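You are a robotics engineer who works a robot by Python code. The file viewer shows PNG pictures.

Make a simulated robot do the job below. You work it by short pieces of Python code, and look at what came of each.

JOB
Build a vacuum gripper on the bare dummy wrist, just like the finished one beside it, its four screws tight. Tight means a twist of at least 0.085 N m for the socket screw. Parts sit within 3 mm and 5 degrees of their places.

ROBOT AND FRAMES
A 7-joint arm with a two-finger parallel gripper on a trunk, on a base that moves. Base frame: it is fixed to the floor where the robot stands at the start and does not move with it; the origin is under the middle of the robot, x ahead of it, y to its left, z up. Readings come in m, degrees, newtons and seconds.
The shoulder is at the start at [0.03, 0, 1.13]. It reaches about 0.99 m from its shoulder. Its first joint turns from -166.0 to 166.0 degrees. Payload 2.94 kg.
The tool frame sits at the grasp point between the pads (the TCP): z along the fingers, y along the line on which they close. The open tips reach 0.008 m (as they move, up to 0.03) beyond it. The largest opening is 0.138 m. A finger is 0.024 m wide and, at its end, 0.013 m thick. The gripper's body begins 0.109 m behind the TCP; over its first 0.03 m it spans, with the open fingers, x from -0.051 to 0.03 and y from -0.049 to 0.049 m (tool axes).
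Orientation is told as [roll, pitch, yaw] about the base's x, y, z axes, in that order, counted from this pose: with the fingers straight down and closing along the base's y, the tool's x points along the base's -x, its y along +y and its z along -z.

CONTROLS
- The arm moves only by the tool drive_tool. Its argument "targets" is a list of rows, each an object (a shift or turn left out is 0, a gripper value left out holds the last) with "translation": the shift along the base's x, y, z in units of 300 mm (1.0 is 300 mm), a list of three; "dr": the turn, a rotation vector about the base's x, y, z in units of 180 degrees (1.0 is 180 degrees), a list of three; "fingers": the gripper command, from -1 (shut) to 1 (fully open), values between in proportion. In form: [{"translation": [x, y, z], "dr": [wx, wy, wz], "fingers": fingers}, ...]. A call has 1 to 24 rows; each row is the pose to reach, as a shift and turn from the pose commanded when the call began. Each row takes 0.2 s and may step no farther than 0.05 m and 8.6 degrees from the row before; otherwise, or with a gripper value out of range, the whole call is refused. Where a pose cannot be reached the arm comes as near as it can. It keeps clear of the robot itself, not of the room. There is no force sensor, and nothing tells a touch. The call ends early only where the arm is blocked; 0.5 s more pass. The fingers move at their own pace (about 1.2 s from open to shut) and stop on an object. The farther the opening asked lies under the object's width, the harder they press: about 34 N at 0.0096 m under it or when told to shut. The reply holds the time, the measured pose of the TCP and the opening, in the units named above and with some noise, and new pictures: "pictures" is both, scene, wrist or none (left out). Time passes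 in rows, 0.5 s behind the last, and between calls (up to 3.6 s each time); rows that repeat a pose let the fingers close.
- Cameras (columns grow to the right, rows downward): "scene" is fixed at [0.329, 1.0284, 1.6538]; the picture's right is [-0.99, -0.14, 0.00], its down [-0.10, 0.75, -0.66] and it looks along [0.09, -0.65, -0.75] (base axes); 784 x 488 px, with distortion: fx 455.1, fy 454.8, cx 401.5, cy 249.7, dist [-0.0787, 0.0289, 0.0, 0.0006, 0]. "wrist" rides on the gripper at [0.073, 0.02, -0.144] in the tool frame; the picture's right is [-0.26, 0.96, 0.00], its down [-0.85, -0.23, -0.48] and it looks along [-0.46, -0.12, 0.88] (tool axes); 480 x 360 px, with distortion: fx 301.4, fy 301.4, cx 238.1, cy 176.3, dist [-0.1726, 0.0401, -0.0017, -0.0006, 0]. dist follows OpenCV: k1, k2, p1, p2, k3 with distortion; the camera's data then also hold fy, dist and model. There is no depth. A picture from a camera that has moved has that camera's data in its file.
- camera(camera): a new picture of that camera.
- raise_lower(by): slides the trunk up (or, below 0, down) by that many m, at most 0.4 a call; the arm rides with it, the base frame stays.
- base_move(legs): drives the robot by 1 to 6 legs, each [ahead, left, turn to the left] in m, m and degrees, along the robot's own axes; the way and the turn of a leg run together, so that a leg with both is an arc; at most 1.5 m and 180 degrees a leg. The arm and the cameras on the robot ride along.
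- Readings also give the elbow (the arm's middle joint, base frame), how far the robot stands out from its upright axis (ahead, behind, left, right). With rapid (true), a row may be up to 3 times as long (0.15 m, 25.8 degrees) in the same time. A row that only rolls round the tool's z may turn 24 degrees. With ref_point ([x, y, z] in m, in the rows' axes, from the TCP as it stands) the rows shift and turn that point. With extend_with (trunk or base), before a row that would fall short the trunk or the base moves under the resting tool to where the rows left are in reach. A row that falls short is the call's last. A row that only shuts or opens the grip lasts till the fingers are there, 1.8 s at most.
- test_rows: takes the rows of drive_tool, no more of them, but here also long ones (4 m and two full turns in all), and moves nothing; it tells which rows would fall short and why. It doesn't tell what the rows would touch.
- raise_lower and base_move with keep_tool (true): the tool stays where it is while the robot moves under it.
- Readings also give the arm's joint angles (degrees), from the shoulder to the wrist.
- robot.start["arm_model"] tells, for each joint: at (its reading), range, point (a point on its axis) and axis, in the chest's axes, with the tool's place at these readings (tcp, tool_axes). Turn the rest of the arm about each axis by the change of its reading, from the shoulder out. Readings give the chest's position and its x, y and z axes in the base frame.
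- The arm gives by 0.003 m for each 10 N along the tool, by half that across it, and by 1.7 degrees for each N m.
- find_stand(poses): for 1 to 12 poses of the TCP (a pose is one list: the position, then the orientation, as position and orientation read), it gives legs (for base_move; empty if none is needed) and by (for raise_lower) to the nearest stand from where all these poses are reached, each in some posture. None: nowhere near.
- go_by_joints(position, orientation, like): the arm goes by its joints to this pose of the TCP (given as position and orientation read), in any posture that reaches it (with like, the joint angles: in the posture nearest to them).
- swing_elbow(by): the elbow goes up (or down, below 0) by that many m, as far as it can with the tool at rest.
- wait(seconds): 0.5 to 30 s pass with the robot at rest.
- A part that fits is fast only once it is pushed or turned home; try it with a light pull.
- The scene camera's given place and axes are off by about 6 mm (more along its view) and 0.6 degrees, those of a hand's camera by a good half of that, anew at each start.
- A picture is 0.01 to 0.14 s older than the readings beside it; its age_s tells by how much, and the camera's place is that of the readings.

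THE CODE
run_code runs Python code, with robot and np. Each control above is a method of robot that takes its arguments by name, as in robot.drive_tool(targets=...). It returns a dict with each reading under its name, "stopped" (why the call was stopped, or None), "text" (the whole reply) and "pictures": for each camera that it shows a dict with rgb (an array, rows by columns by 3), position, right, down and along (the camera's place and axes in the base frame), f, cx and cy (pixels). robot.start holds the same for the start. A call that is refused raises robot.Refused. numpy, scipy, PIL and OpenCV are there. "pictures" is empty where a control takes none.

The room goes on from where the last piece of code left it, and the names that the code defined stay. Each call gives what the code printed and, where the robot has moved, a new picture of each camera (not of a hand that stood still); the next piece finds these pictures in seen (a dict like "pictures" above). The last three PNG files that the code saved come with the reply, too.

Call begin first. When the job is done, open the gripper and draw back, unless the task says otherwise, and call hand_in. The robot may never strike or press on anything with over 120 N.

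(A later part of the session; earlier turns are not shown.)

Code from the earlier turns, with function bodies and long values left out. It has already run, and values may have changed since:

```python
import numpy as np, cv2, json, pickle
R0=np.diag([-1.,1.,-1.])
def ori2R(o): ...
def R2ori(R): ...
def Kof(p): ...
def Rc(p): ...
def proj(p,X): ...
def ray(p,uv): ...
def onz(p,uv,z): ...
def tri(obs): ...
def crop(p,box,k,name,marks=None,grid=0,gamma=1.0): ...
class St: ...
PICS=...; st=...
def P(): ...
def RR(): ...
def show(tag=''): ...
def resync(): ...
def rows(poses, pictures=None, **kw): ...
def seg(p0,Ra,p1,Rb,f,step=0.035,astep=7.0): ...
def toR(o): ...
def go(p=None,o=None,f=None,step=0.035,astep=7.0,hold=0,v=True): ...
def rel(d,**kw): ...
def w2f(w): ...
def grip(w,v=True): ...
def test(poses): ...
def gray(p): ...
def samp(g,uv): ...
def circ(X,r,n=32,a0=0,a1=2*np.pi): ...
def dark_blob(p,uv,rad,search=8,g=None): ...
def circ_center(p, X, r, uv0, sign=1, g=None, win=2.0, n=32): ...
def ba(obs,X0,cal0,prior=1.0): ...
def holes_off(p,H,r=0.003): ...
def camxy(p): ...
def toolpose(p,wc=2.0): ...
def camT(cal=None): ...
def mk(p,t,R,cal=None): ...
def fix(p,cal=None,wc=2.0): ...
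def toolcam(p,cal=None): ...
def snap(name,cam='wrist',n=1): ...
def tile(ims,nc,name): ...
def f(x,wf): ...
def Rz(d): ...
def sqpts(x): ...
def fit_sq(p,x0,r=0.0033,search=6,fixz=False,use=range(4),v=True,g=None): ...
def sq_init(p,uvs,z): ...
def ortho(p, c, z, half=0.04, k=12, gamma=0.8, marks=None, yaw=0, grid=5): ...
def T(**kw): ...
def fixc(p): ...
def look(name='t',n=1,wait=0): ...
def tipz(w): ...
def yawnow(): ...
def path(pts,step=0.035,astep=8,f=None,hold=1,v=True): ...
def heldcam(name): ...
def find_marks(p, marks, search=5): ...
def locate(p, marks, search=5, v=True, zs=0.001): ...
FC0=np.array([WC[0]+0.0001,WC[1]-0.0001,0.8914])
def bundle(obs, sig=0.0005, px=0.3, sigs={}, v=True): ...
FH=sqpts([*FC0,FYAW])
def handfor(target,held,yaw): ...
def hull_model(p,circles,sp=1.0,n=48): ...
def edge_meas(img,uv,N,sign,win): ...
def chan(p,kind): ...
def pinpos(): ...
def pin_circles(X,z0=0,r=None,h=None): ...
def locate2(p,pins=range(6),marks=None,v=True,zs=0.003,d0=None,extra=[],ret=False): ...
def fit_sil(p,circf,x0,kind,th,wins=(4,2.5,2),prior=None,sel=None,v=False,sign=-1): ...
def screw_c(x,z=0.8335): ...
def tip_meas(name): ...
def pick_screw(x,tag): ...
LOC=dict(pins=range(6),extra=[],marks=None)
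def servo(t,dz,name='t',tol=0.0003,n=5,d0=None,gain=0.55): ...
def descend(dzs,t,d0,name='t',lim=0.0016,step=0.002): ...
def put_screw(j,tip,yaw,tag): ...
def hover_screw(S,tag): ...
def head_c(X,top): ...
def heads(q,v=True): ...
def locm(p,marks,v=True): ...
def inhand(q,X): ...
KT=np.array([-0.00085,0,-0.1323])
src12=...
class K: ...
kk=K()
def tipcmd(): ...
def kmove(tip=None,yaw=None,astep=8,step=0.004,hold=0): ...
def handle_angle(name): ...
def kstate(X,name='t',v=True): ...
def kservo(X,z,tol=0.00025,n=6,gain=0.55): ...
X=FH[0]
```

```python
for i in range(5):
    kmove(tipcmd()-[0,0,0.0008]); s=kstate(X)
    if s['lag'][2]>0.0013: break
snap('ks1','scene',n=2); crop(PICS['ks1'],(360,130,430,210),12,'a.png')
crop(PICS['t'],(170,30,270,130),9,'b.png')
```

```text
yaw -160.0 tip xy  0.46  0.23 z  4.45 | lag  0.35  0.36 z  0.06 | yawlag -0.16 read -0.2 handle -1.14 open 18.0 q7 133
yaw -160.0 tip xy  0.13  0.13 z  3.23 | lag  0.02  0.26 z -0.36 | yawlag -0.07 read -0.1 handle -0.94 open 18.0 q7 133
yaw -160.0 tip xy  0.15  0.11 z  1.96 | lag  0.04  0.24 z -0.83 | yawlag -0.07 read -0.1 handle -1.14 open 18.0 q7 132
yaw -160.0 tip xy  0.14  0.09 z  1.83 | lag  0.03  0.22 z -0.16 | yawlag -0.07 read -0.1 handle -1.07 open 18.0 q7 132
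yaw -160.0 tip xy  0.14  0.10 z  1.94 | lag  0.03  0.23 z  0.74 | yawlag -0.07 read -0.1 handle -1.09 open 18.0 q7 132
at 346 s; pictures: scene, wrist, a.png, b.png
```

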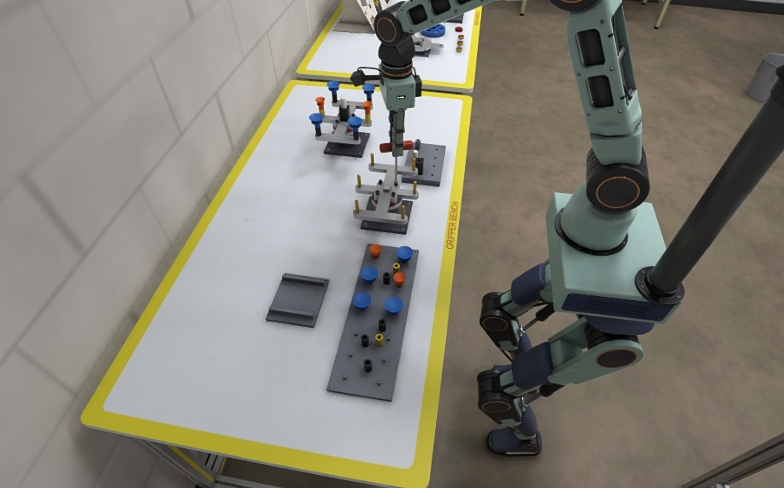

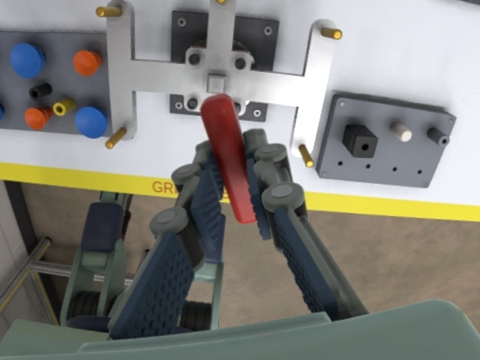

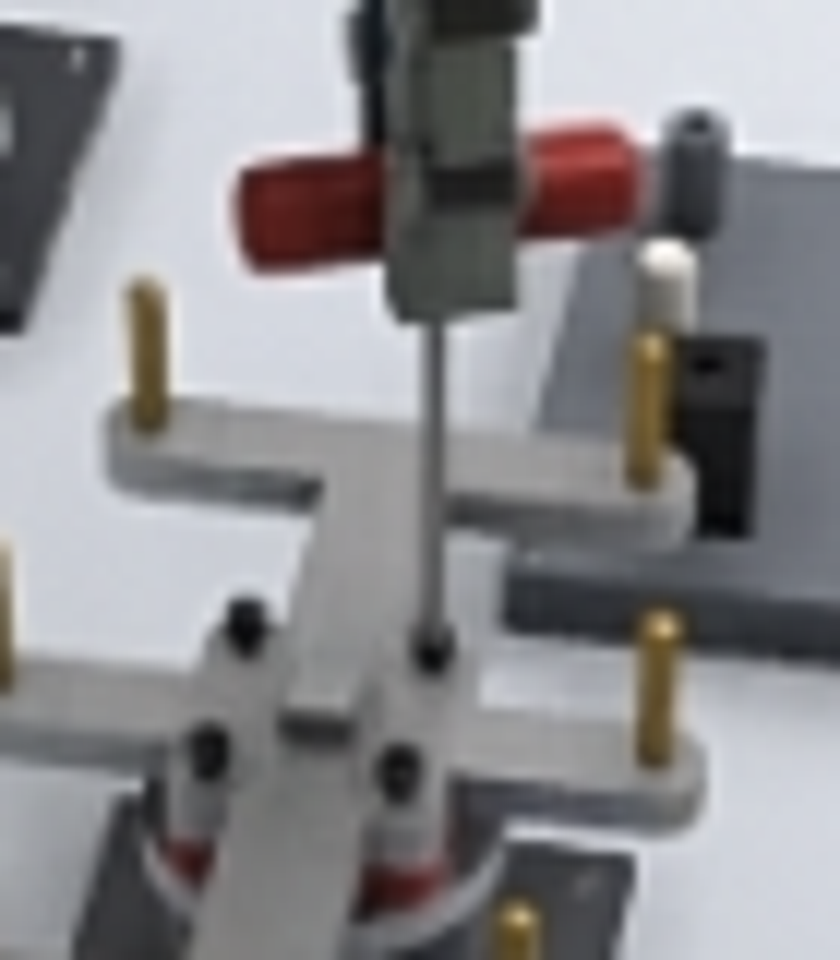

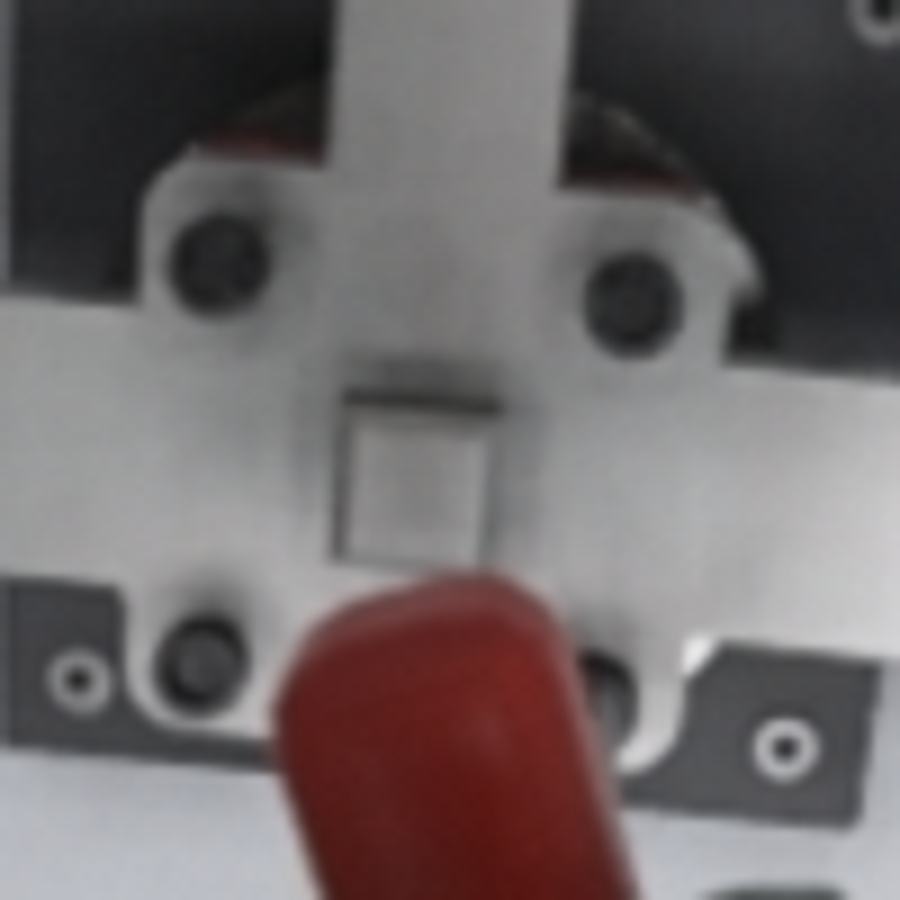

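```python
kmove(tipcmd()+[0,0,0.014],step=0.003); s=kstate(X)
kmove(X+[0,0,0.045],step=0.01)
kmove(X+[0,0,0.045],-100)
kmove(X+[0.03,0.14,0.048],step=0.02,hold=1)
p=look('kh0',n=2); y,q=locate2(p,ret=True); heads(q)
u=proj(q,FC0)[0]; crop(q,(u[0]-45,u[1]-35,u[0]+45,u[1]+40),12,'a.png',gamma=0.7)
```

```text
yaw -160.0 tip xy -0.14  0.33 z 14.83 | lag -0.26  0.46 z -0.37 | yawlag -0.08 read -0.1 handle -0.96 open 18.0 q7 133
loc2 bolts 2 sil 6 d mm [0.42 0.07 0.66] deg [ 0.28 -0.05 -0.18] medres 0.36
head tops above frame mm [ 7.6  24.1  18.74  7.6 ]
at 353 s; pictures: scene, wrist, a.png
```

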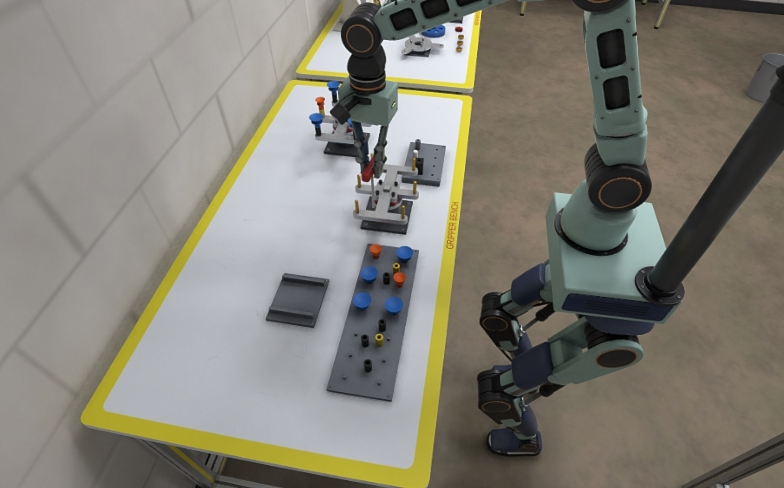

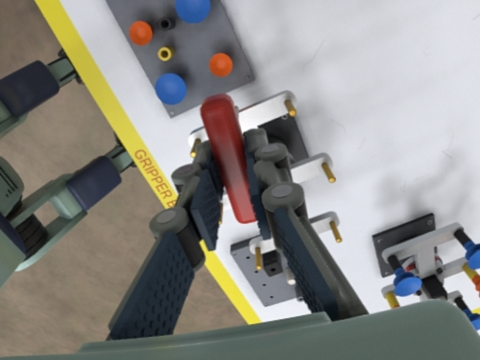

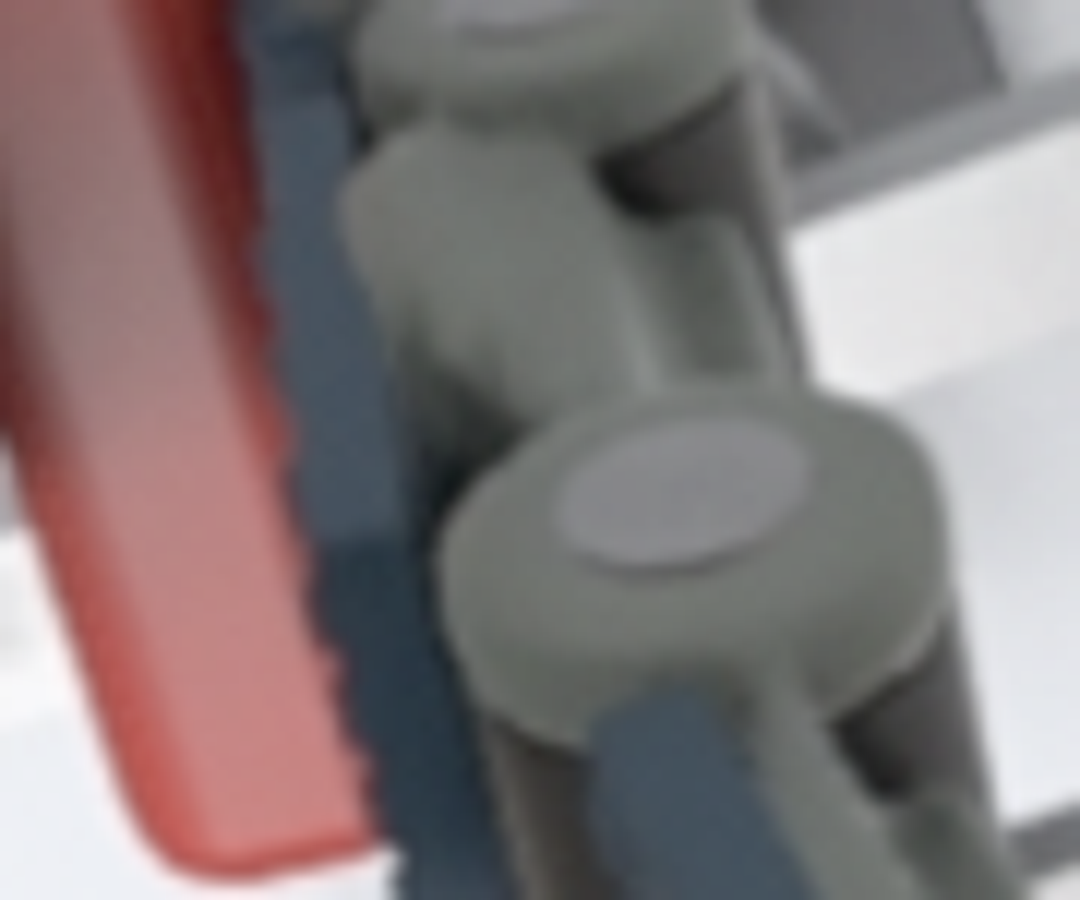

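```python
kmove([0.61,0.20,0.94],-90,step=0.02)
kmove([0.61,0.17,0.86],step=0.02,hold=1)
p=look('kh0',n=3); y,q=locate2(p,ret=True); heads(q)
u=proj(q,FC0)[0]; crop(q,(u[0]-45,u[1]-40,u[0]+45,u[1]+45),12,'a.png',gamma=0.7)
```

```text
loc2 bolts 2 sil 4 d mm [ 0.41  1.32 -1.44] deg [ 0.18 -0.16  0.05] medres 0.33
head tops above frame mm [9.13 9.09 9.12 9.2 ]
at 356 s; pictures: scene, wrist, a.png
```

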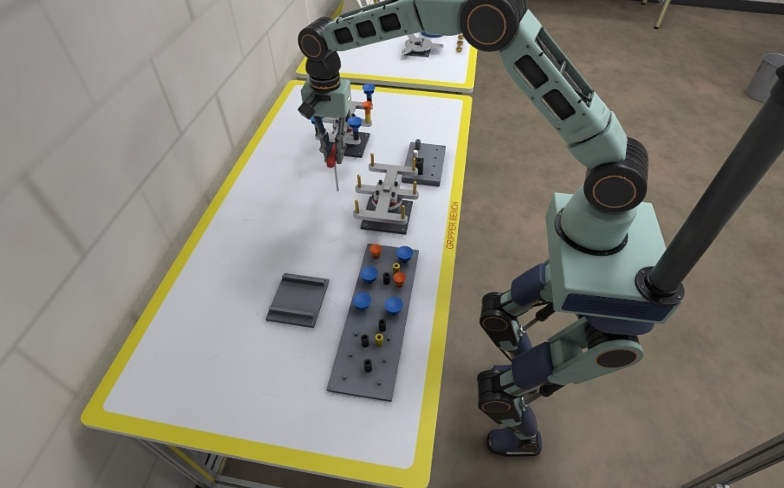

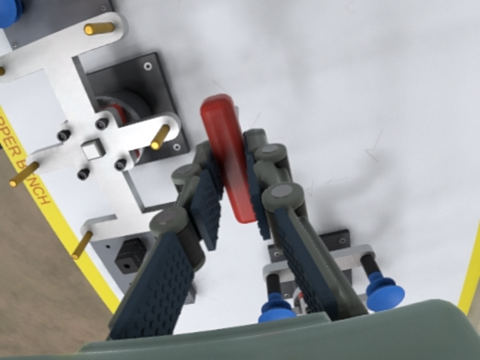

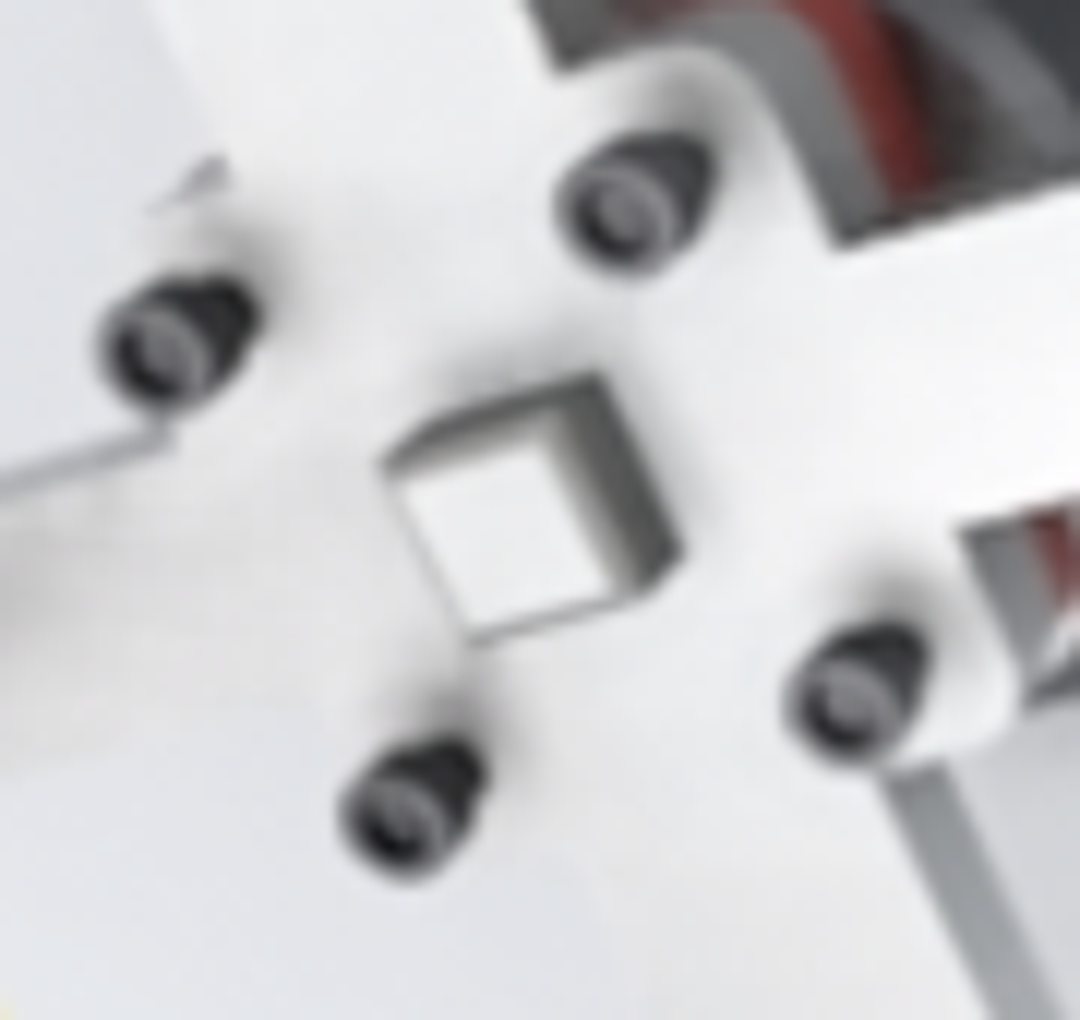

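```python
kmove([0.61,0.17,0.95],step=0.02)
Xt=FC0+[0,-0.020,0]
kmove(Xt+[0,0,0.055],-1,step=0.02)
kmove(Xt+[0,0,0.006],step=0.01); kk.d=None; s=kstate(Xt)
for i in range(14):
    kmove(tipcmd()-[0,0,0.0012]); s=kstate(Xt)
    if s['lag'][2]>0.0025: break
kmove(tipcmd()+[0,0,0.025],step=0.006)
```

```text
yaw   -1.0 tip xy -0.06  0.53 z  4.99 | lag -0.06  0.53 z -1.01 | yawlag -0.03 read -0.1 handle 0.10 open 18.0 q7 -15
yaw   -1.0 tip xy -0.06  0.51 z  3.69 | lag -0.06  0.51 z -1.11 | yawlag -0.05 read -0.1 handle -0.02 open 18.0 q7 -15
yaw   -1.0 tip xy -0.12  0.56 z  2.68 | lag -0.12  0.56 z -0.92 | yawlag -0.05 read -0.1 handle 0.09 open 18.0 q7 -15
yaw   -1.0 tip xy -0.17  0.56 z  1.19 | lag -0.17  0.56 z -1.21 | yawlag -0.03 read -0.1 handle 0.05 open 18.0 q7 -15
yaw   -1.0 tip xy -0.25  0.57 z  0.26 | lag -0.25  0.57 z -0.94 | yawlag -0.04 read -0.1 handle 0.03 open 18.0 q7 -15
yaw   -1.0 tip xy  0.45  0.64 z -1.12 | lag  0.45  0.64 z -1.12 | yawlag -0.04 read -0.1 handle 0.03 open 18.0 q7 -15
yaw   -1.0 tip xy  0.11  0.65 z -1.81 | lag  0.11  0.65 z -0.61 | yawlag -0.05 read -0.2 handle -0.05 open 18.0 q7 -15
yaw   -1.0 tip xy  0.08  0.63 z -2.74 | lag  0.08  0.63 z -0.34 | yawlag -0.05 read -0.2 handle 0.09 open 18.0 q7 -15
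yaw   -1.0 tip xy  0.19  0.57 z -4.11 | lag  0.19  0.57 z -0.51 | yawlag -0.03 read -0.2 handle 0.04 open 18.0 q7 -15
yaw   -1.0 tip xy  0.29  0.46 z -5.22 | lag  0.29  0.46 z -0.42 | yawlag -0.04 read -0.2 handle -0.01 open 18.0 q7 -15
yaw   -1.0 tip xy  0.39  0.42 z -5.47 | lag  0.39  0.42 z  0.53 | yawlag -0.06 read -0.2 handle 0.07 open 18.0 q7 -15
yaw   -1.0 tip xy  0.39  0.44 z -5.54 | lag  0.39  0.44 z  1.66 | yawlag -0.06 read -0.2 handle 0.09 open 18.0 q7 -15
yaw   -1.0 tip xy  0.42  0.38 z -5.55 | lag  0.42  0.38 z  2.85 | yawlag -0.05 read -0.1 handle -0.08 open 18.0 q7 -14
at 369 s; pictures: scene, wrist
```

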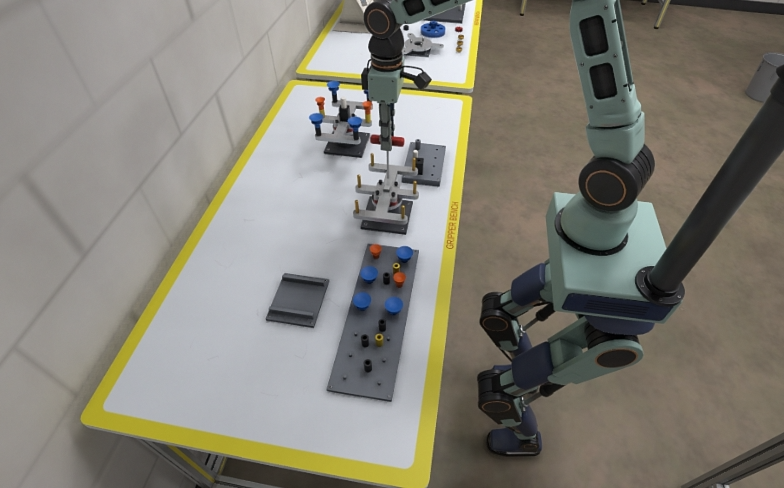

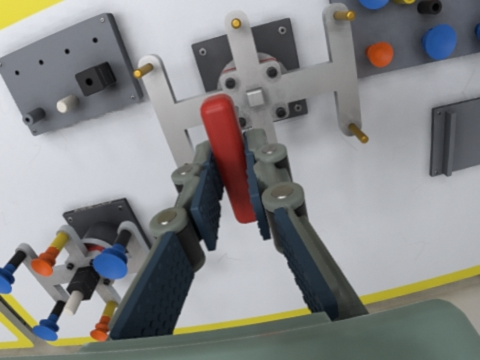

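```python
KT=np.array([-0.00085,0,-0.1268])
kmove(X+[0,0,0.022],140,step=0.01)
kmove(X+[0,0,0.013]); kk.d=None; s=kservo(X,0.012)
for i in range(9):
    kmove(tipcmd()-[0,0,0.0012]); s=kstate(X)
    if s['lag'][2]>0.0016: break
```

```text
yaw  140.0 tip xy -0.12 -0.20 z 12.25 | lag -0.12 -0.20 z -0.75 | yawlag -0.19 read -0.2 handle -1.08 open 18.0 q7 -147
yaw  140.0 tip xy -0.19 -0.10 z 11.28 | lag -0.19 -0.10 z -0.52 | yawlag -0.21 read -0.2 handle -1.11 open 18.0 q7 -146
yaw  140.0 tip xy -0.18 -0.11 z 10.20 | lag -0.18 -0.11 z -0.40 | yawlag -0.19 read -0.2 handle -1.05 open 18.0 q7 -146
yaw  140.0 tip xy -0.19  0.08 z  9.12 | lag -0.19  0.08 z -0.28 | yawlag -0.20 read -0.2 handle -1.17 open 18.0 q7 -146
yaw  140.0 tip xy -0.14  0.13 z  7.69 | lag -0.14  0.13 z -0.51 | yawlag -0.19 read -0.2 handle -1.15 open 18.0 q7 -146
yaw  140.0 tip xy -0.18  0.06 z  7.22 | lag -0.18  0.06 z  0.22 | yawlag -0.21 read -0.2 handle -1.09 open 18.0 q7 -146
yaw  140.0 tip xy -0.17  0.07 z  7.30 | lag -0.17  0.07 z  1.50 | yawlag -0.20 read -0.2 handle -1.17 open 18.0 q7 -146
yaw  140.0 tip xy -0.19  0.04 z  7.28 | lag -0.19  0.04 z  2.68 | yawlag -0.21 read -0.2 handle -1.13 open 18.0 q7 -146
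at 377 s; pictures: scene, wrist
```

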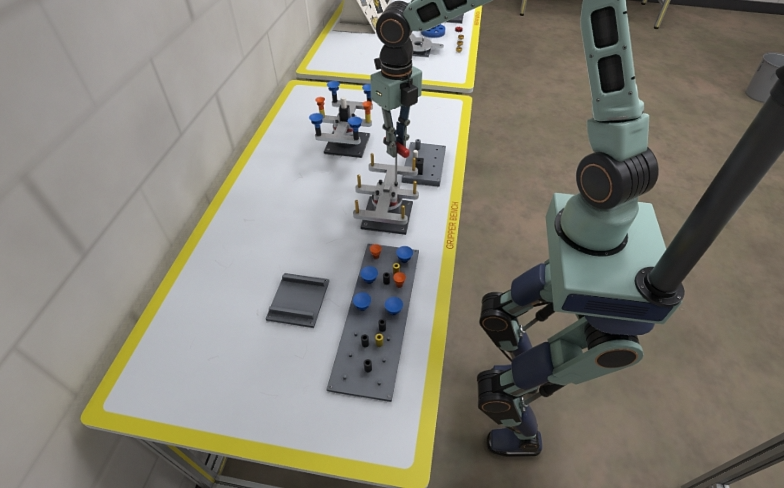

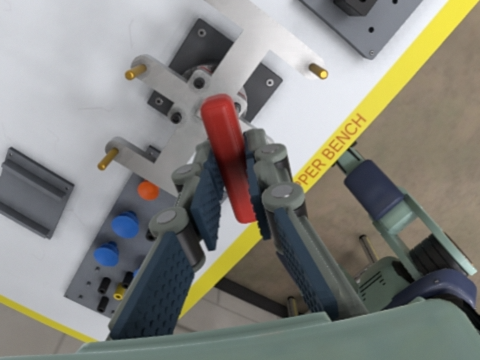

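```python
kmove(tipcmd()+[0,0,0.0006])
for i in range(15):
    kmove(tipcmd()-[0,0,0.00005],kk.yaw-20); s=kstate(X)
    if s['yawlag']>0.6 or s['open']>0.0186 or np.linalg.norm(s['e'][:2])>0.0015: break
```

```text
yaw  120.0 tip xy -0.24  0.19 z  7.10 | lag -0.24  0.19 z  1.95 | yawlag -0.09 read -0.2 handle -1.29 open 18.0 q7 -128
yaw  100.0 tip xy -0.30  0.25 z  7.40 | lag -0.30  0.25 z  2.30 | yawlag 0.16 read 0.2 handle -1.28 open 18.0 q7 -110
yaw   80.0 tip xy -0.21  0.25 z  7.21 | lag -0.21  0.25 z  2.16 | yawlag -0.11 read -0.1 handle -1.09 open 18.0 q7 -92
yaw   60.0 tip xy -0.16  0.33 z  7.08 | lag -0.16  0.33 z  2.08 | yawlag 0.20 read 0.1 handle -0.85 open 18.0 q7 -74
yaw   40.0 tip xy -0.08  0.35 z  6.79 | lag -0.08  0.35 z  1.84 | yawlag 0.17 read 0.1 handle -0.60 open 18.0 q7 -55
yaw   20.0 tip xy -0.11  0.39 z  6.70 | lag -0.11  0.39 z  1.80 | yawlag 0.35 read 0.2 handle -0.37 open 18.0 q7 -36
yaw    0.0 tip xy -0.03  0.37 z  6.51 | lag -0.03  0.37 z  1.66 | yawlag 0.15 read 0.0 handle -0.11 open 18.0 q7 -17
yaw  -20.0 tip xy -0.01  0.39 z  6.59 | lag -0.01  0.39 z  1.79 | yawlag -0.04 read -0.2 handle -0.54 open 18.0 q7 2
yaw  -40.0 tip xy  0.02  0.31 z  6.68 | lag  0.02  0.31 z  1.93 | yawlag 0.27 read 0.2 handle -0.55 open 18.0 q7 21
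yaw  -60.0 tip xy  0.02  0.38 z  6.65 | lag  0.02  0.38 z  1.95 | yawlag 0.27 read 0.1 handle -0.78 open 18.0 q7 39
yaw  -80.0 tip xy -0.01  0.31 z  6.76 | lag -0.01  0.31 z  2.11 | yawlag -0.12 read -0.2 handle -1.14 open 18.0 q7 58
yaw -100.0 tip xy  0.10  0.37 z  6.88 | lag  0.10  0.37 z  2.28 | yawlag 0.12 read 0.1 handle -0.87 open 18.0 q7 76
yaw -120.0 tip xy  0.07  0.31 z  6.78 | lag  0.07  0.31 z  2.23 | yawlag 0.10 read 0.2 handle -1.29 open 18.0 q7 95
yaw -140.0 tip xy  0.11  0.20 z  6.67 | lag  0.11  0.20 z  2.17 | yawlag 0.04 read 0.0 handle -1.43 open 18.0 q7 114
yaw -160.0 tip xy  0.07  0.16 z  6.60 | lag  0.07  0.16 z  2.15 | yawlag 0.20 read 0.2 handle -1.01 open 18.0 q7 133
at 391 s; pictures: scene, wrist
```

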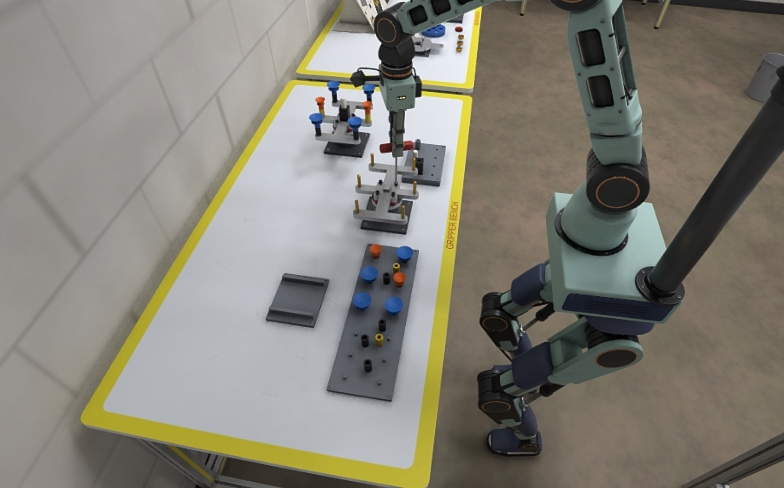

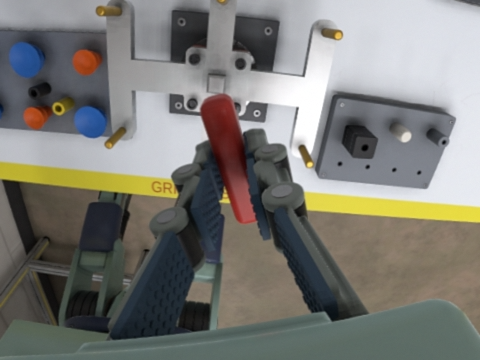

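```python
src13=r'''
def kenter(X,zb,yaw=140):
    # zb: expected height of the socket's bottom
    kmove(tipcmd()+[0,0,0.009],step=0.003)
    kmove(X+[0,0,zb+0.007],yaw,step=0.004)
    for i in range(6):
        s=kstate(X,v=False); e=s['e']*[1,1,0]
        if np.linalg.norm(e)<0.00035: break
        kmove(tipcmd()-e*0.55)
    c=tipcmd(); kmove([c[0],c[1],X[2]+zb+0.001],step=0.002); s=kstate(X,v=False)
    for i in range(6):
        if s['lag'][2]>0.0014: break
        kmove(tipcmd()-[0,0,0.001]); s=kstate(X,v=False)
    print('entered: xy',(s['e'][:2]*1000).round(2),'z %.2f lag %.2f (expected %.2f)'%(s['e'][2]*1000,s['lag'][2]*1000,zb*1000))
    return s
def kturn(X,dy=15,end=-160,v=False,lim=0.65):
    log=[]; why=None
    while kk.yaw>end+1e-6:
        a=min(dy,kk.yaw-end); dz=a/360*0.001
        if log: dz+=0.3*np.clip(0.0018-log[-1]['lag'][2],-0.001,0.001)
        kmove(tipcmd()-[0,0,dz],kk.yaw-a); s=kstate(X,v=v); s['yaw']=kk.yaw; log.append(s)
        if s['yawlag']>lim or s['open']>0.0184: why='torque'; break
        if np.linalg.norm(s['e'][:2])>0.0015: why='off'; break
    if not v:
        print(' z',' '.join('%.1f'%(s['e'][2]*1000) for s in log)); print(' yawlag',' '.join('%.2f'%s['yawlag'] for s in log),'open',log[-1]['open'],'yaw',kk.yaw,why)
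    return why,log[-1]
'''
open('h13.py','w').write(src13); exec(src13)
zb=0.0066
for k in range(2):
    s=kenter(X,zb)
    if abs(s['e'][2]-zb)>0.0009: break
    why,s=kturn(X,20); zb=s['e'][2]
    if why: break
```

```text
entered: xy [-0.2 -0. ] z 6.64 lag 2.04 (expected 6.60)
 z 6.3 6.5 6.3 6.2 6.0 6.0 5.7 5.8 5.8 5.6 5.8 5.8 5.9 5.8 5.7
 yawlag -0.12 -0.16 -0.20 0.23 0.29 0.26 0.07 0.21 0.10 -0.05 -0.04 -0.05 0.07 -0.10 0.15 open 0.018 yaw -160 None
entered: xy [-0.13  0.03] z 5.52 lag 1.84 (expected 5.68)
 z 5.6 5.7 5.5 5.4 5.1 5.1 4.9 4.9 5.0 4.8 5.0 5.1 5.1 5.0 4.9
 yawlag 0.19 -0.07 0.12 0.09 -0.17 0.05 0.05 0.07 0.13 0.06 0.08 -0.01 0.05 -0.03 0.07 open 0.018 yaw -160 None
at 445 s; pictures: scene, wrist
```

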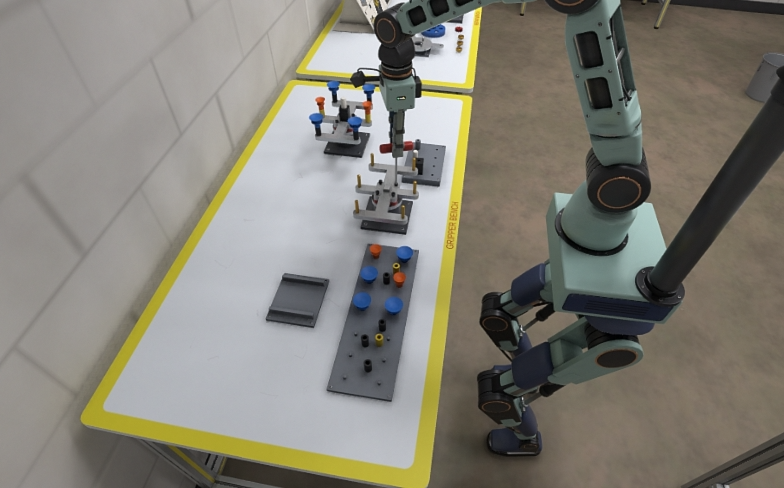

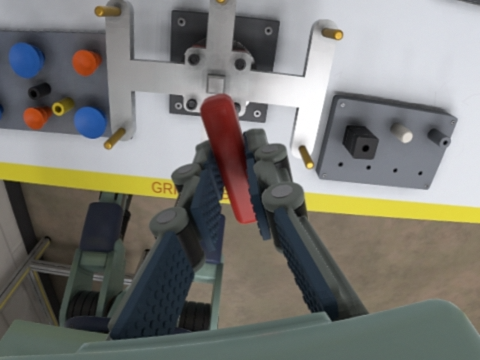

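```python
for k in range(2):
    s=kenter(X,zb)
    if abs(s['e'][2]-zb)>0.0009: break
    why,s=kturn(X,10); zb=s['e'][2]
    if why: break
s=kstate(X)
```

```text
entered: xy [-0.34  0.21] z 4.86 lag 1.92 (expected 4.94)
 z 4.9 4.6 5.0 4.9 4.8 4.6 4.7 4.6 4.2 4.3 4.5 4.2 4.2 4.0 4.1 4.2 4.2 4.0 4.0 3.9 4.5 4.3 4.1 4.1 4.3 4.4 4.2 4.2 3.9 4.0
 yawlag 0.08 0.00 -0.04 0.11 0.06 0.11 0.02 -0.01 0.09 -0.05 -0.06 0.22 0.11 -0.08 0.06 -0.04 0.16 0.11 0.31 0.01 0.17 -0.01 -0.01 -0.06 0.23 -0.09 0.07 0.08 0.08 0.15 open 0.018 yaw -160 None
entered: xy [-0.12  0.15] z 4.14 lag 2.17 (expected 3.97)
 z 3.9 3.9 4.2 4.0 4.0 3.9 3.9 3.6 3.5 3.3 3.6 3.5 3.5 3.4 3.3 3.1 3.2 3.4 3.3 3.0 3.4 3.4 3.2 3.4 3.4 3.5 3.3 3.3 3.1 3.3
 yawlag 0.09 0.03 0.28 -0.17 0.07 0.01 0.00 0.15 0.03 -0.17 0.16 -0.03 0.09 -0.07 0.06 0.22 0.20 0.36 0.22 -0.11 0.29 0.00 -0.02 0.30 -0.01 0.28 0.12 -0.09 0.37 -0.06 open 0.018 yaw -160 None
yaw -160.0 tip xy  0.02  0.15 z  3.26 | lag -0.46 -0.12 z  1.88 | yawlag -0.07 read -0.2 handle -1.14 open 18.0 q7 130
at 515 s; pictures: scene, wrist
```

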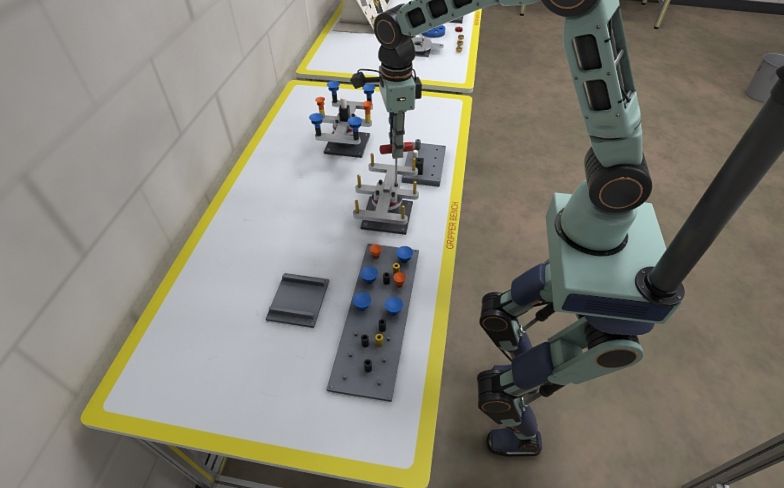

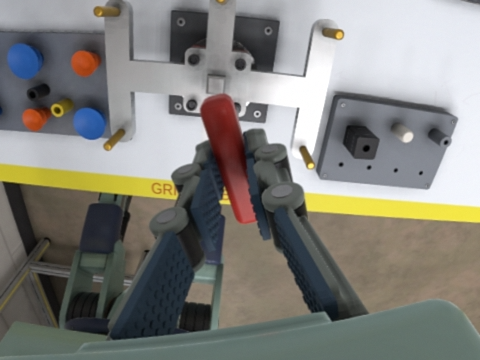

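```python
s=kenter(X,zb)
why,s=kturn(X,10,v=True); zb=s['e'][2]
```

```text
entered: xy [-0.18  0.28] z 3.16 lag 1.86 (expected 3.30)
yaw  130.0 tip xy -0.23  0.32 z  3.44 | lag -0.06  0.38 z  2.16 | yawlag -0.01 read 0.1 handle -1.10 open 18.0 q7 -141
yaw  120.0 tip xy -0.20  0.39 z  3.07 | lag -0.03  0.46 z  1.71 | yawlag 0.17 read 0.1 handle -1.25 open 18.0 q7 -132
yaw  110.0 tip xy -0.26  0.36 z  3.38 | lag -0.09  0.43 z  2.07 | yawlag 0.15 read 0.1 handle -1.29 open 18.0 q7 -123
yaw  100.0 tip xy -0.18  0.42 z  3.13 | lag -0.02  0.49 z  1.77 | yawlag 0.14 read 0.1 handle -1.29 open 18.0 q7 -114
yaw   90.0 tip xy -0.08  0.43 z  3.03 | lag  0.08  0.50 z  1.71 | yawlag 0.02 read 0.1 handle -1.21 open 18.0 q7 -104
yaw   80.0 tip xy -0.00  0.42 z  2.95 | lag  0.16  0.49 z  1.68 | yawlag 0.27 read 0.3 handle -1.13 open 18.0 q7 -95
yaw   70.0 tip xy  0.01  0.41 z  2.93 | lag  0.17  0.48 z  1.73 | yawlag 0.12 read 0.1 handle -0.94 open 18.0 q7 -86
yaw   60.0 tip xy  0.08  0.34 z  2.68 | lag  0.25  0.41 z  1.52 | yawlag 0.21 read 0.1 handle -1.02 open 18.0 q7 -76
yaw   50.0 tip xy  0.09  0.28 z  2.64 | lag  0.26  0.35 z  1.60 | yawlag 0.19 read 0.1 handle -0.73 open 18.0 q7 -67
yaw   40.0 tip xy  0.08  0.30 z  2.63 | lag  0.25  0.37 z  1.68 | yawlag -0.06 read 0.0 handle -0.54 open 18.0 q7 -58
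yaw   30.0 tip xy  0.06  0.31 z  2.74 | lag  0.22  0.38 z  1.85 | yawlag 0.24 read 0.1 handle -0.35 open 18.0 q7 -49
yaw   20.0 tip xy  0.10  0.35 z  2.52 | lag  0.27  0.41 z  1.64 | yawlag -0.05 read -0.1 handle -0.26 open 18.0 q7 -39
yaw   10.0 tip xy  0.16  0.31 z  2.49 | lag  0.32  0.38 z  1.69 | yawlag 0.34 read 0.1 handle -0.31 open 18.0 q7 -30
yaw    0.0 tip xy  0.13  0.39 z  2.51 | lag  0.30  0.46 z  1.77 | yawlag -0.05 read -0.1 handle -0.16 open 18.0 q7 -20
yaw  -10.0 tip xy  0.13  0.29 z  2.53 | lag  0.30  0.36 z  1.83 | yawlag -0.04 read -0.1 handle -0.19 open 18.0 q7 -11
yaw  -20.0 tip xy  0.11  0.21 z  2.45 | lag  0.27  0.28 z  1.77 | yawlag -0.08 read -0.1 handle -0.09 open 18.0 q7 -2
yaw  -30.0 tip xy  0.16  0.23 z  2.38 | lag  0.33  0.30 z  1.74 | yawlag -0.02 read 0.0 handle -0.33 open 18.0 q7 8
yaw  -40.0 tip xy  0.09  0.23 z  2.39 | lag  0.25  0.29 z  1.80 | yawlag -0.02 read -0.1 handle -0.32 open 18.0 q7 17
yaw  -50.0 tip xy  0.10  0.30 z  2.36 | lag  0.27  0.37 z  1.79 | yawlag 0.29 read 0.3 handle -0.47 open 18.0 q7 26
yaw  -60.0 tip xy  0.06  0.28 z  2.20 | lag  0.23  0.35 z  1.66 | yawlag -0.08 read -0.1 handle -0.89 open 18.0 q7 36
yaw  -70.0 tip xy  0.16  0.25 z  2.67 | lag  0.33  0.32 z  2.20 | yawlag 0.13 read 0.1 handle -0.97 open 18.0 q7 45
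yaw  -80.0 tip xy  0.16  0.21 z  2.57 | lag  0.33  0.28 z  2.01 | yawlag 0.04 read 0.1 handle -0.98 open 18.0 q7 54
yaw  -90.0 tip xy  0.10  0.20 z  2.52 | lag  0.26  0.27 z  1.92 | yawlag -0.11 read -0.1 handle -0.87 open 18.0 q7 64
yaw -100.0 tip xy  0.19  0.31 z  2.26 | lag  0.36  0.38 z  1.65 | yawlag 0.27 read 0.4 handle -0.95 open 18.0 q7 73
yaw -110.0 tip xy  0.21  0.19 z  2.42 | lag  0.37  0.26 z  1.89 | yawlag 0.06 read 0.1 handle -1.14 open 18.0 q7 82
yaw -120.0 tip xy  0.08  0.22 z  2.44 | lag  0.24  0.29 z  1.91 | yawlag -0.06 read 0.0 handle -1.27 open 18.0 q7 92
yaw -130.0 tip xy  0.05  0.12 z  2.52 | lag  0.21  0.18 z  1.98 | yawlag 0.10 read -0.1 handle -1.28 open 18.0 q7 101
yaw -140.0 tip xy  0.06  0.21 z  2.53 | lag  0.22  0.28 z  1.97 | yawlag 0.00 read 0.1 handle -1.43 open 18.0 q7 110
yaw -150.0 tip xy  0.05  0.13 z  2.44 | lag  0.22  0.19 z  1.85 | yawlag 0.12 read 0.2 handle -1.20 open 18.0 q7 119
yaw -160.0 tip xy  0.02  0.08 z  2.34 | lag  0.19  0.14 z  1.76 | yawlag 0.44 read 0.4 handle -1.04 open 18.0 q7 129
at 550 s; pictures: scene, wrist
```

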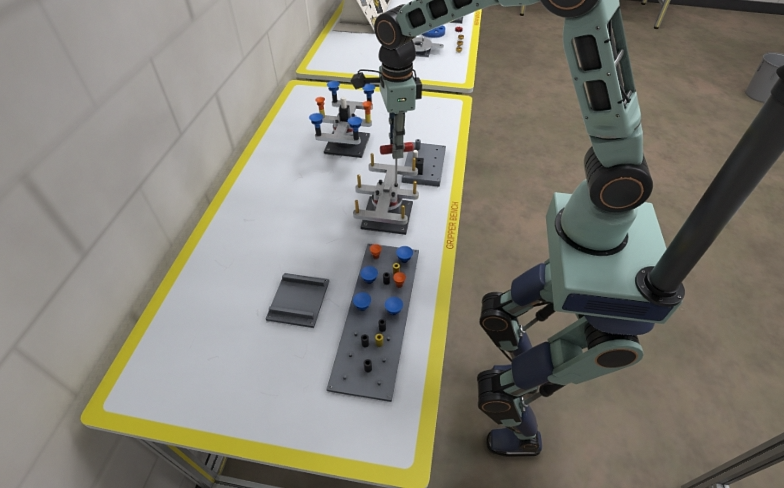

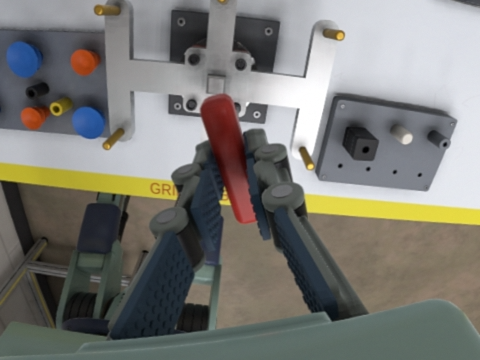

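```python
def sideview(tag):
    kmove(tipcmd()+[0,0,0.012],step=0.003)
    kmove([FC0[0],FC0[1],0.95],-90,step=0.012)
    kmove([0.61,0.17,0.95],step=0.025); kmove([0.63,0.15,0.835],step=0.02,hold=1)
    p=look(tag,n=3); y,q=locate2(p,ret=True); heads(q)
    u=proj(q,FC0)[0]; crop(q,(u[0]-45,u[1]-40,u[0]+45,u[1]+45),12,'a.png',gamma=0.7)
    kmove([0.61,0.17,0.95],step=0.025)
sideview('kh1')
q=fix('fin3'); crop(q,(225,120,305,190),12,'b.png',gamma=0.7)
```

```text
loc2 bolts 2 sil 4 d mm [-0.59  0.97 -1.93] deg [-0.03 -0.03 -0.12] medres 0.21
head tops above frame mm [4.87 9.78 9.61 9.68]
at 558 s; pictures: scene, wrist, a.png, b.png
```

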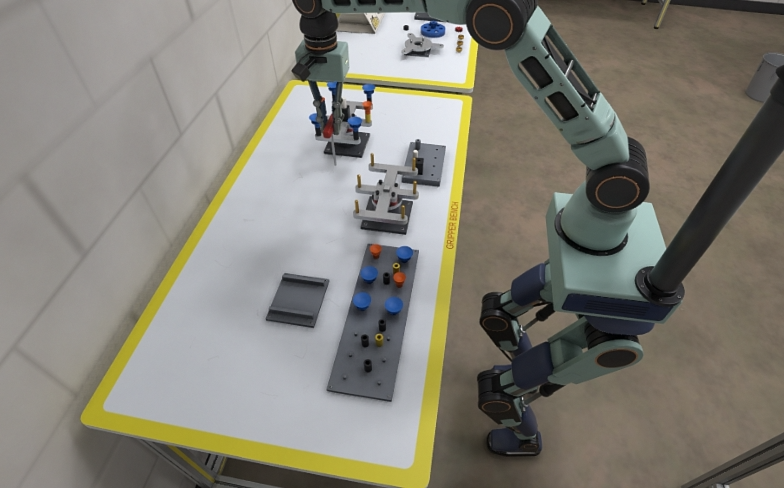

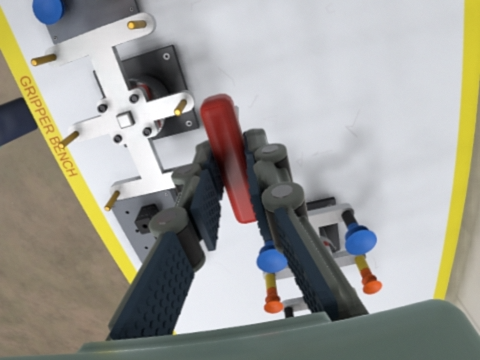

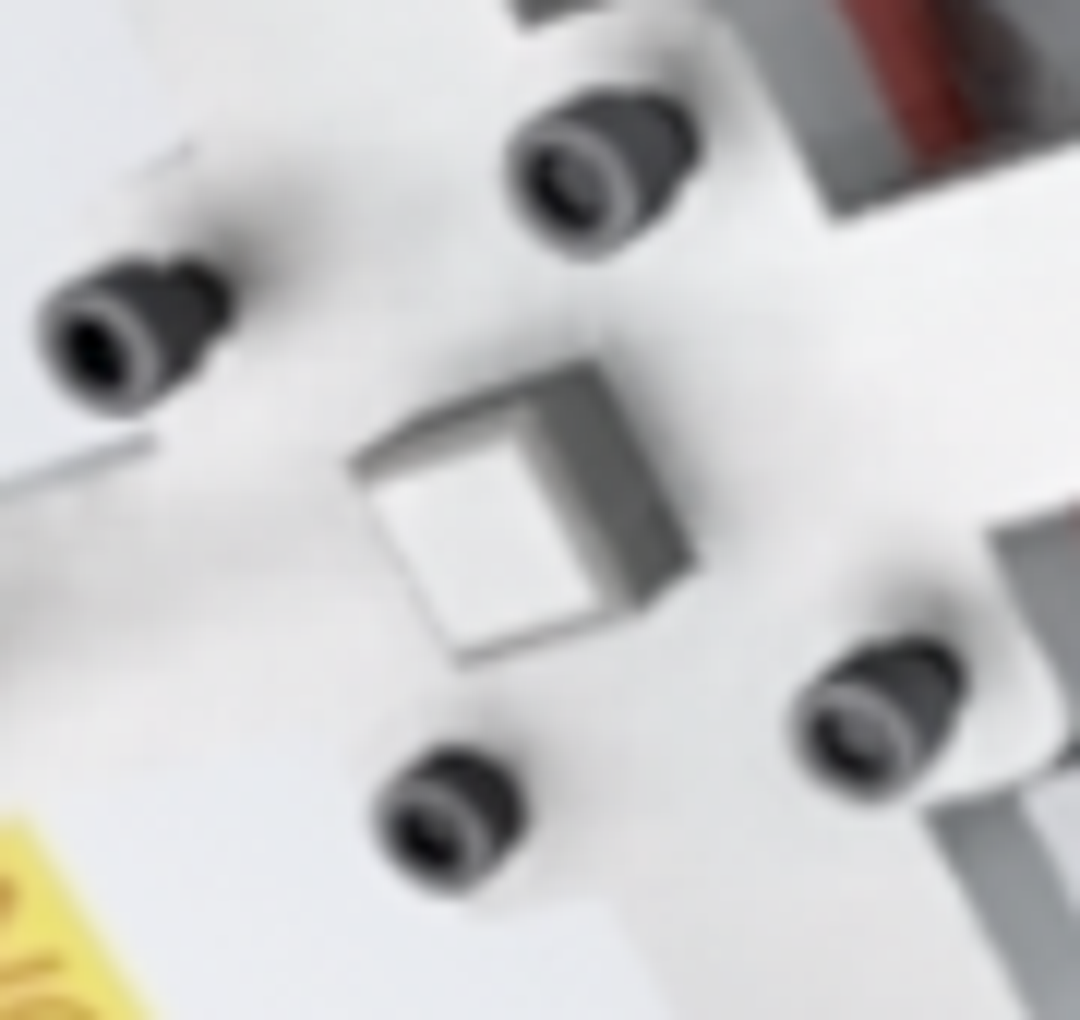

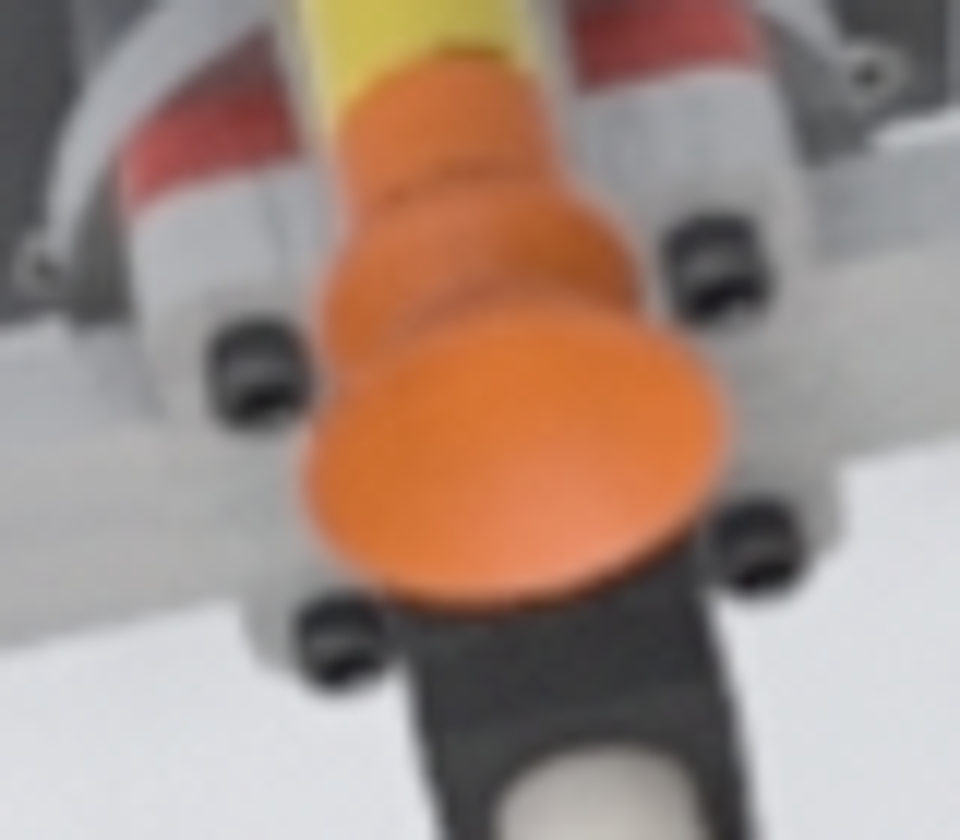

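```python
kmove(X+[0,0,0.055],0,step=0.02); kmove(X+[0,0,0.02],100,step=0.01); kmove(X+[0,0,0.003]+[0,0,0.008],140); kmove(X+[0,0,0.0085])
kk.d=None
def kenter(X,zb,yaw=140,lift=True):
    if lift: kmove(tipcmd()+[0,0,0.009],step=0.003)
    kmove(X+[0,0,zb+0.007],yaw,step=0.004)
    for i in range(6):
        s=kstate(X,v=False); e=s['e']*[1,1,0]
        if np.linalg.norm(e)<0.00035: break
        kmove(tipcmd()-e*0.55)
    c=tipcmd(); kmove([c[0],c[1],X[2]+zb+0.001],step=0.002); s=kstate(X,v=False)
    for i in range(6):
        if s['lag'][2]>0.0014: break
        kmove(tipcmd()-[0,0,0.001]); s=kstate(X,v=False)
    print('entered: xy',(s['e'][:2]*1000).round(2),'z %.2f lag %.2f (expected %.2f)'%(s['e'][2]*1000,s['lag'][2]*1000,zb*1000))
    return s
s=kenter(X,zb,lift=False)
why,s=kturn(X,5,end=20,v=True)
```

```text
entered: xy [-0.29  0.13] z 4.86 lag 1.53 (expected 2.34)
yaw  135.0 tip xy -0.34  0.12 z  4.80 | lag -0.66  1.13 z  1.47 | yawlag 0.12 read 0.1 handle -1.08 open 18.0 q7 -148
yaw  130.0 tip xy -0.30  0.22 z  4.96 | lag -0.62  1.24 z  1.74 | yawlag -0.04 read 0.0 handle -1.07 open 18.0 q7 -143
yaw  125.0 tip xy -0.35  0.14 z  4.98 | lag -0.67  1.16 z  1.80 | yawlag -0.04 read -0.1 handle -1.19 open 18.0 q7 -138
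yaw  120.0 tip xy -0.28  0.24 z  4.83 | lag -0.60  1.25 z  1.67 | yawlag 0.18 read 0.1 handle -1.20 open 18.0 q7 -134
yaw  115.0 tip xy -0.30  0.25 z  5.06 | lag -0.62  1.27 z  1.95 | yawlag 0.00 read -0.2 handle -1.31 open 18.0 q7 -129
yaw  110.0 tip xy -0.38  0.29 z  4.99 | lag -0.70  1.30 z  1.85 | yawlag -0.08 read -0.3 handle -1.30 open 18.0 q7 -124
yaw  105.0 tip xy -0.32  0.38 z  4.83 | lag -0.64  1.39 z  1.69 | yawlag 0.13 read 0.2 handle -1.30 open 18.0 q7 -120
yaw  100.0 tip xy -0.34  0.36 z  3.22 | lag -0.66  1.38 z  0.13 | yawlag -0.09 read 0.1 handle -1.20 open 18.0 q7 -115
yaw   95.0 tip xy -0.21  0.40 z  2.44 | lag -0.53  1.41 z -0.35 | yawlag -0.08 read -0.2 handle -1.24 open 18.0 q7 -110
yaw   90.0 tip xy -0.19  0.47 z  2.53 | lag -0.51  1.48 z  0.07 | yawlag 0.07 read 0.0 handle -1.22 open 18.0 q7 -106
yaw   85.0 tip xy -0.24  0.46 z  2.43 | lag -0.56  1.48 z  0.27 | yawlag -0.21 read -0.4 handle -1.18 open 18.0 q7 -101
yaw   80.0 tip xy -0.18  0.40 z  2.40 | lag -0.50  1.42 z  0.56 | yawlag -0.07 read -0.1 handle -0.98 open 18.0 q7 -96
yaw   75.0 tip xy -0.21  0.39 z  2.47 | lag -0.53  1.40 z  0.94 | yawlag -0.09 read -0.2 handle -0.96 open 18.0 q7 -92
yaw   70.0 tip xy -0.18  0.45 z  2.44 | lag -0.50  1.47 z  1.19 | yawlag 0.24 read 0.2 handle -0.91 open 18.0 q7 -87
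yaw   65.0 tip xy -0.17  0.38 z  2.50 | lag -0.49  1.39 z  1.44 | yawlag 0.26 read 0.3 handle -0.83 open 18.0 q7 -82
yaw   60.0 tip xy -0.11  0.42 z  2.42 | lag -0.43  1.43 z  1.48 | yawlag 0.24 read 0.2 handle -0.80 open 18.0 q7 -78
yaw   55.0 tip xy -0.13  0.36 z  2.46 | lag -0.46  1.37 z  1.63 | yawlag 0.24 read 0.1 handle -0.76 open 18.0 q7 -73
yaw   50.0 tip xy -0.14  0.39 z  2.31 | lag -0.46  1.40 z  1.55 | yawlag 0.29 read 0.3 handle -0.73 open 18.0 q7 -69
yaw   45.0 tip xy -0.13  0.41 z  2.12 | lag -0.45  1.43 z  1.45 | yawlag 0.19 read 0.4 handle -0.57 open 18.0 q7 -64
yaw   40.0 tip xy -0.11  0.43 z  2.02 | lag -0.43  1.45 z  1.46 | yawlag 0.19 read 0.2 handle -0.45 open 18.0 q7 -59
yaw   35.0 tip xy -0.15  0.43 z  2.31 | lag -0.47  1.44 z  1.87 | yawlag 0.37 read 0.5 handle -0.37 open 18.0 q7 -55
yaw   30.0 tip xy -0.15  0.42 z  2.32 | lag -0.47  1.43 z  1.87 | yawlag 0.28 read 0.3 handle -0.31 open 18.0 q7 -50
yaw   25.0 tip xy -0.18  0.45 z  2.16 | lag -0.51  1.46 z  1.70 | yawlag 0.53 read 0.5 handle -0.26 open 18.0 q7 -46
yaw   20.0 tip xy -0.15  0.45 z  2.19 | lag -0.48  1.46 z  1.78 | yawlag 0.30 read 0.3 handle -0.31 open 18.0 q7 -41
at 583 s; pictures: scene, wrist
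```

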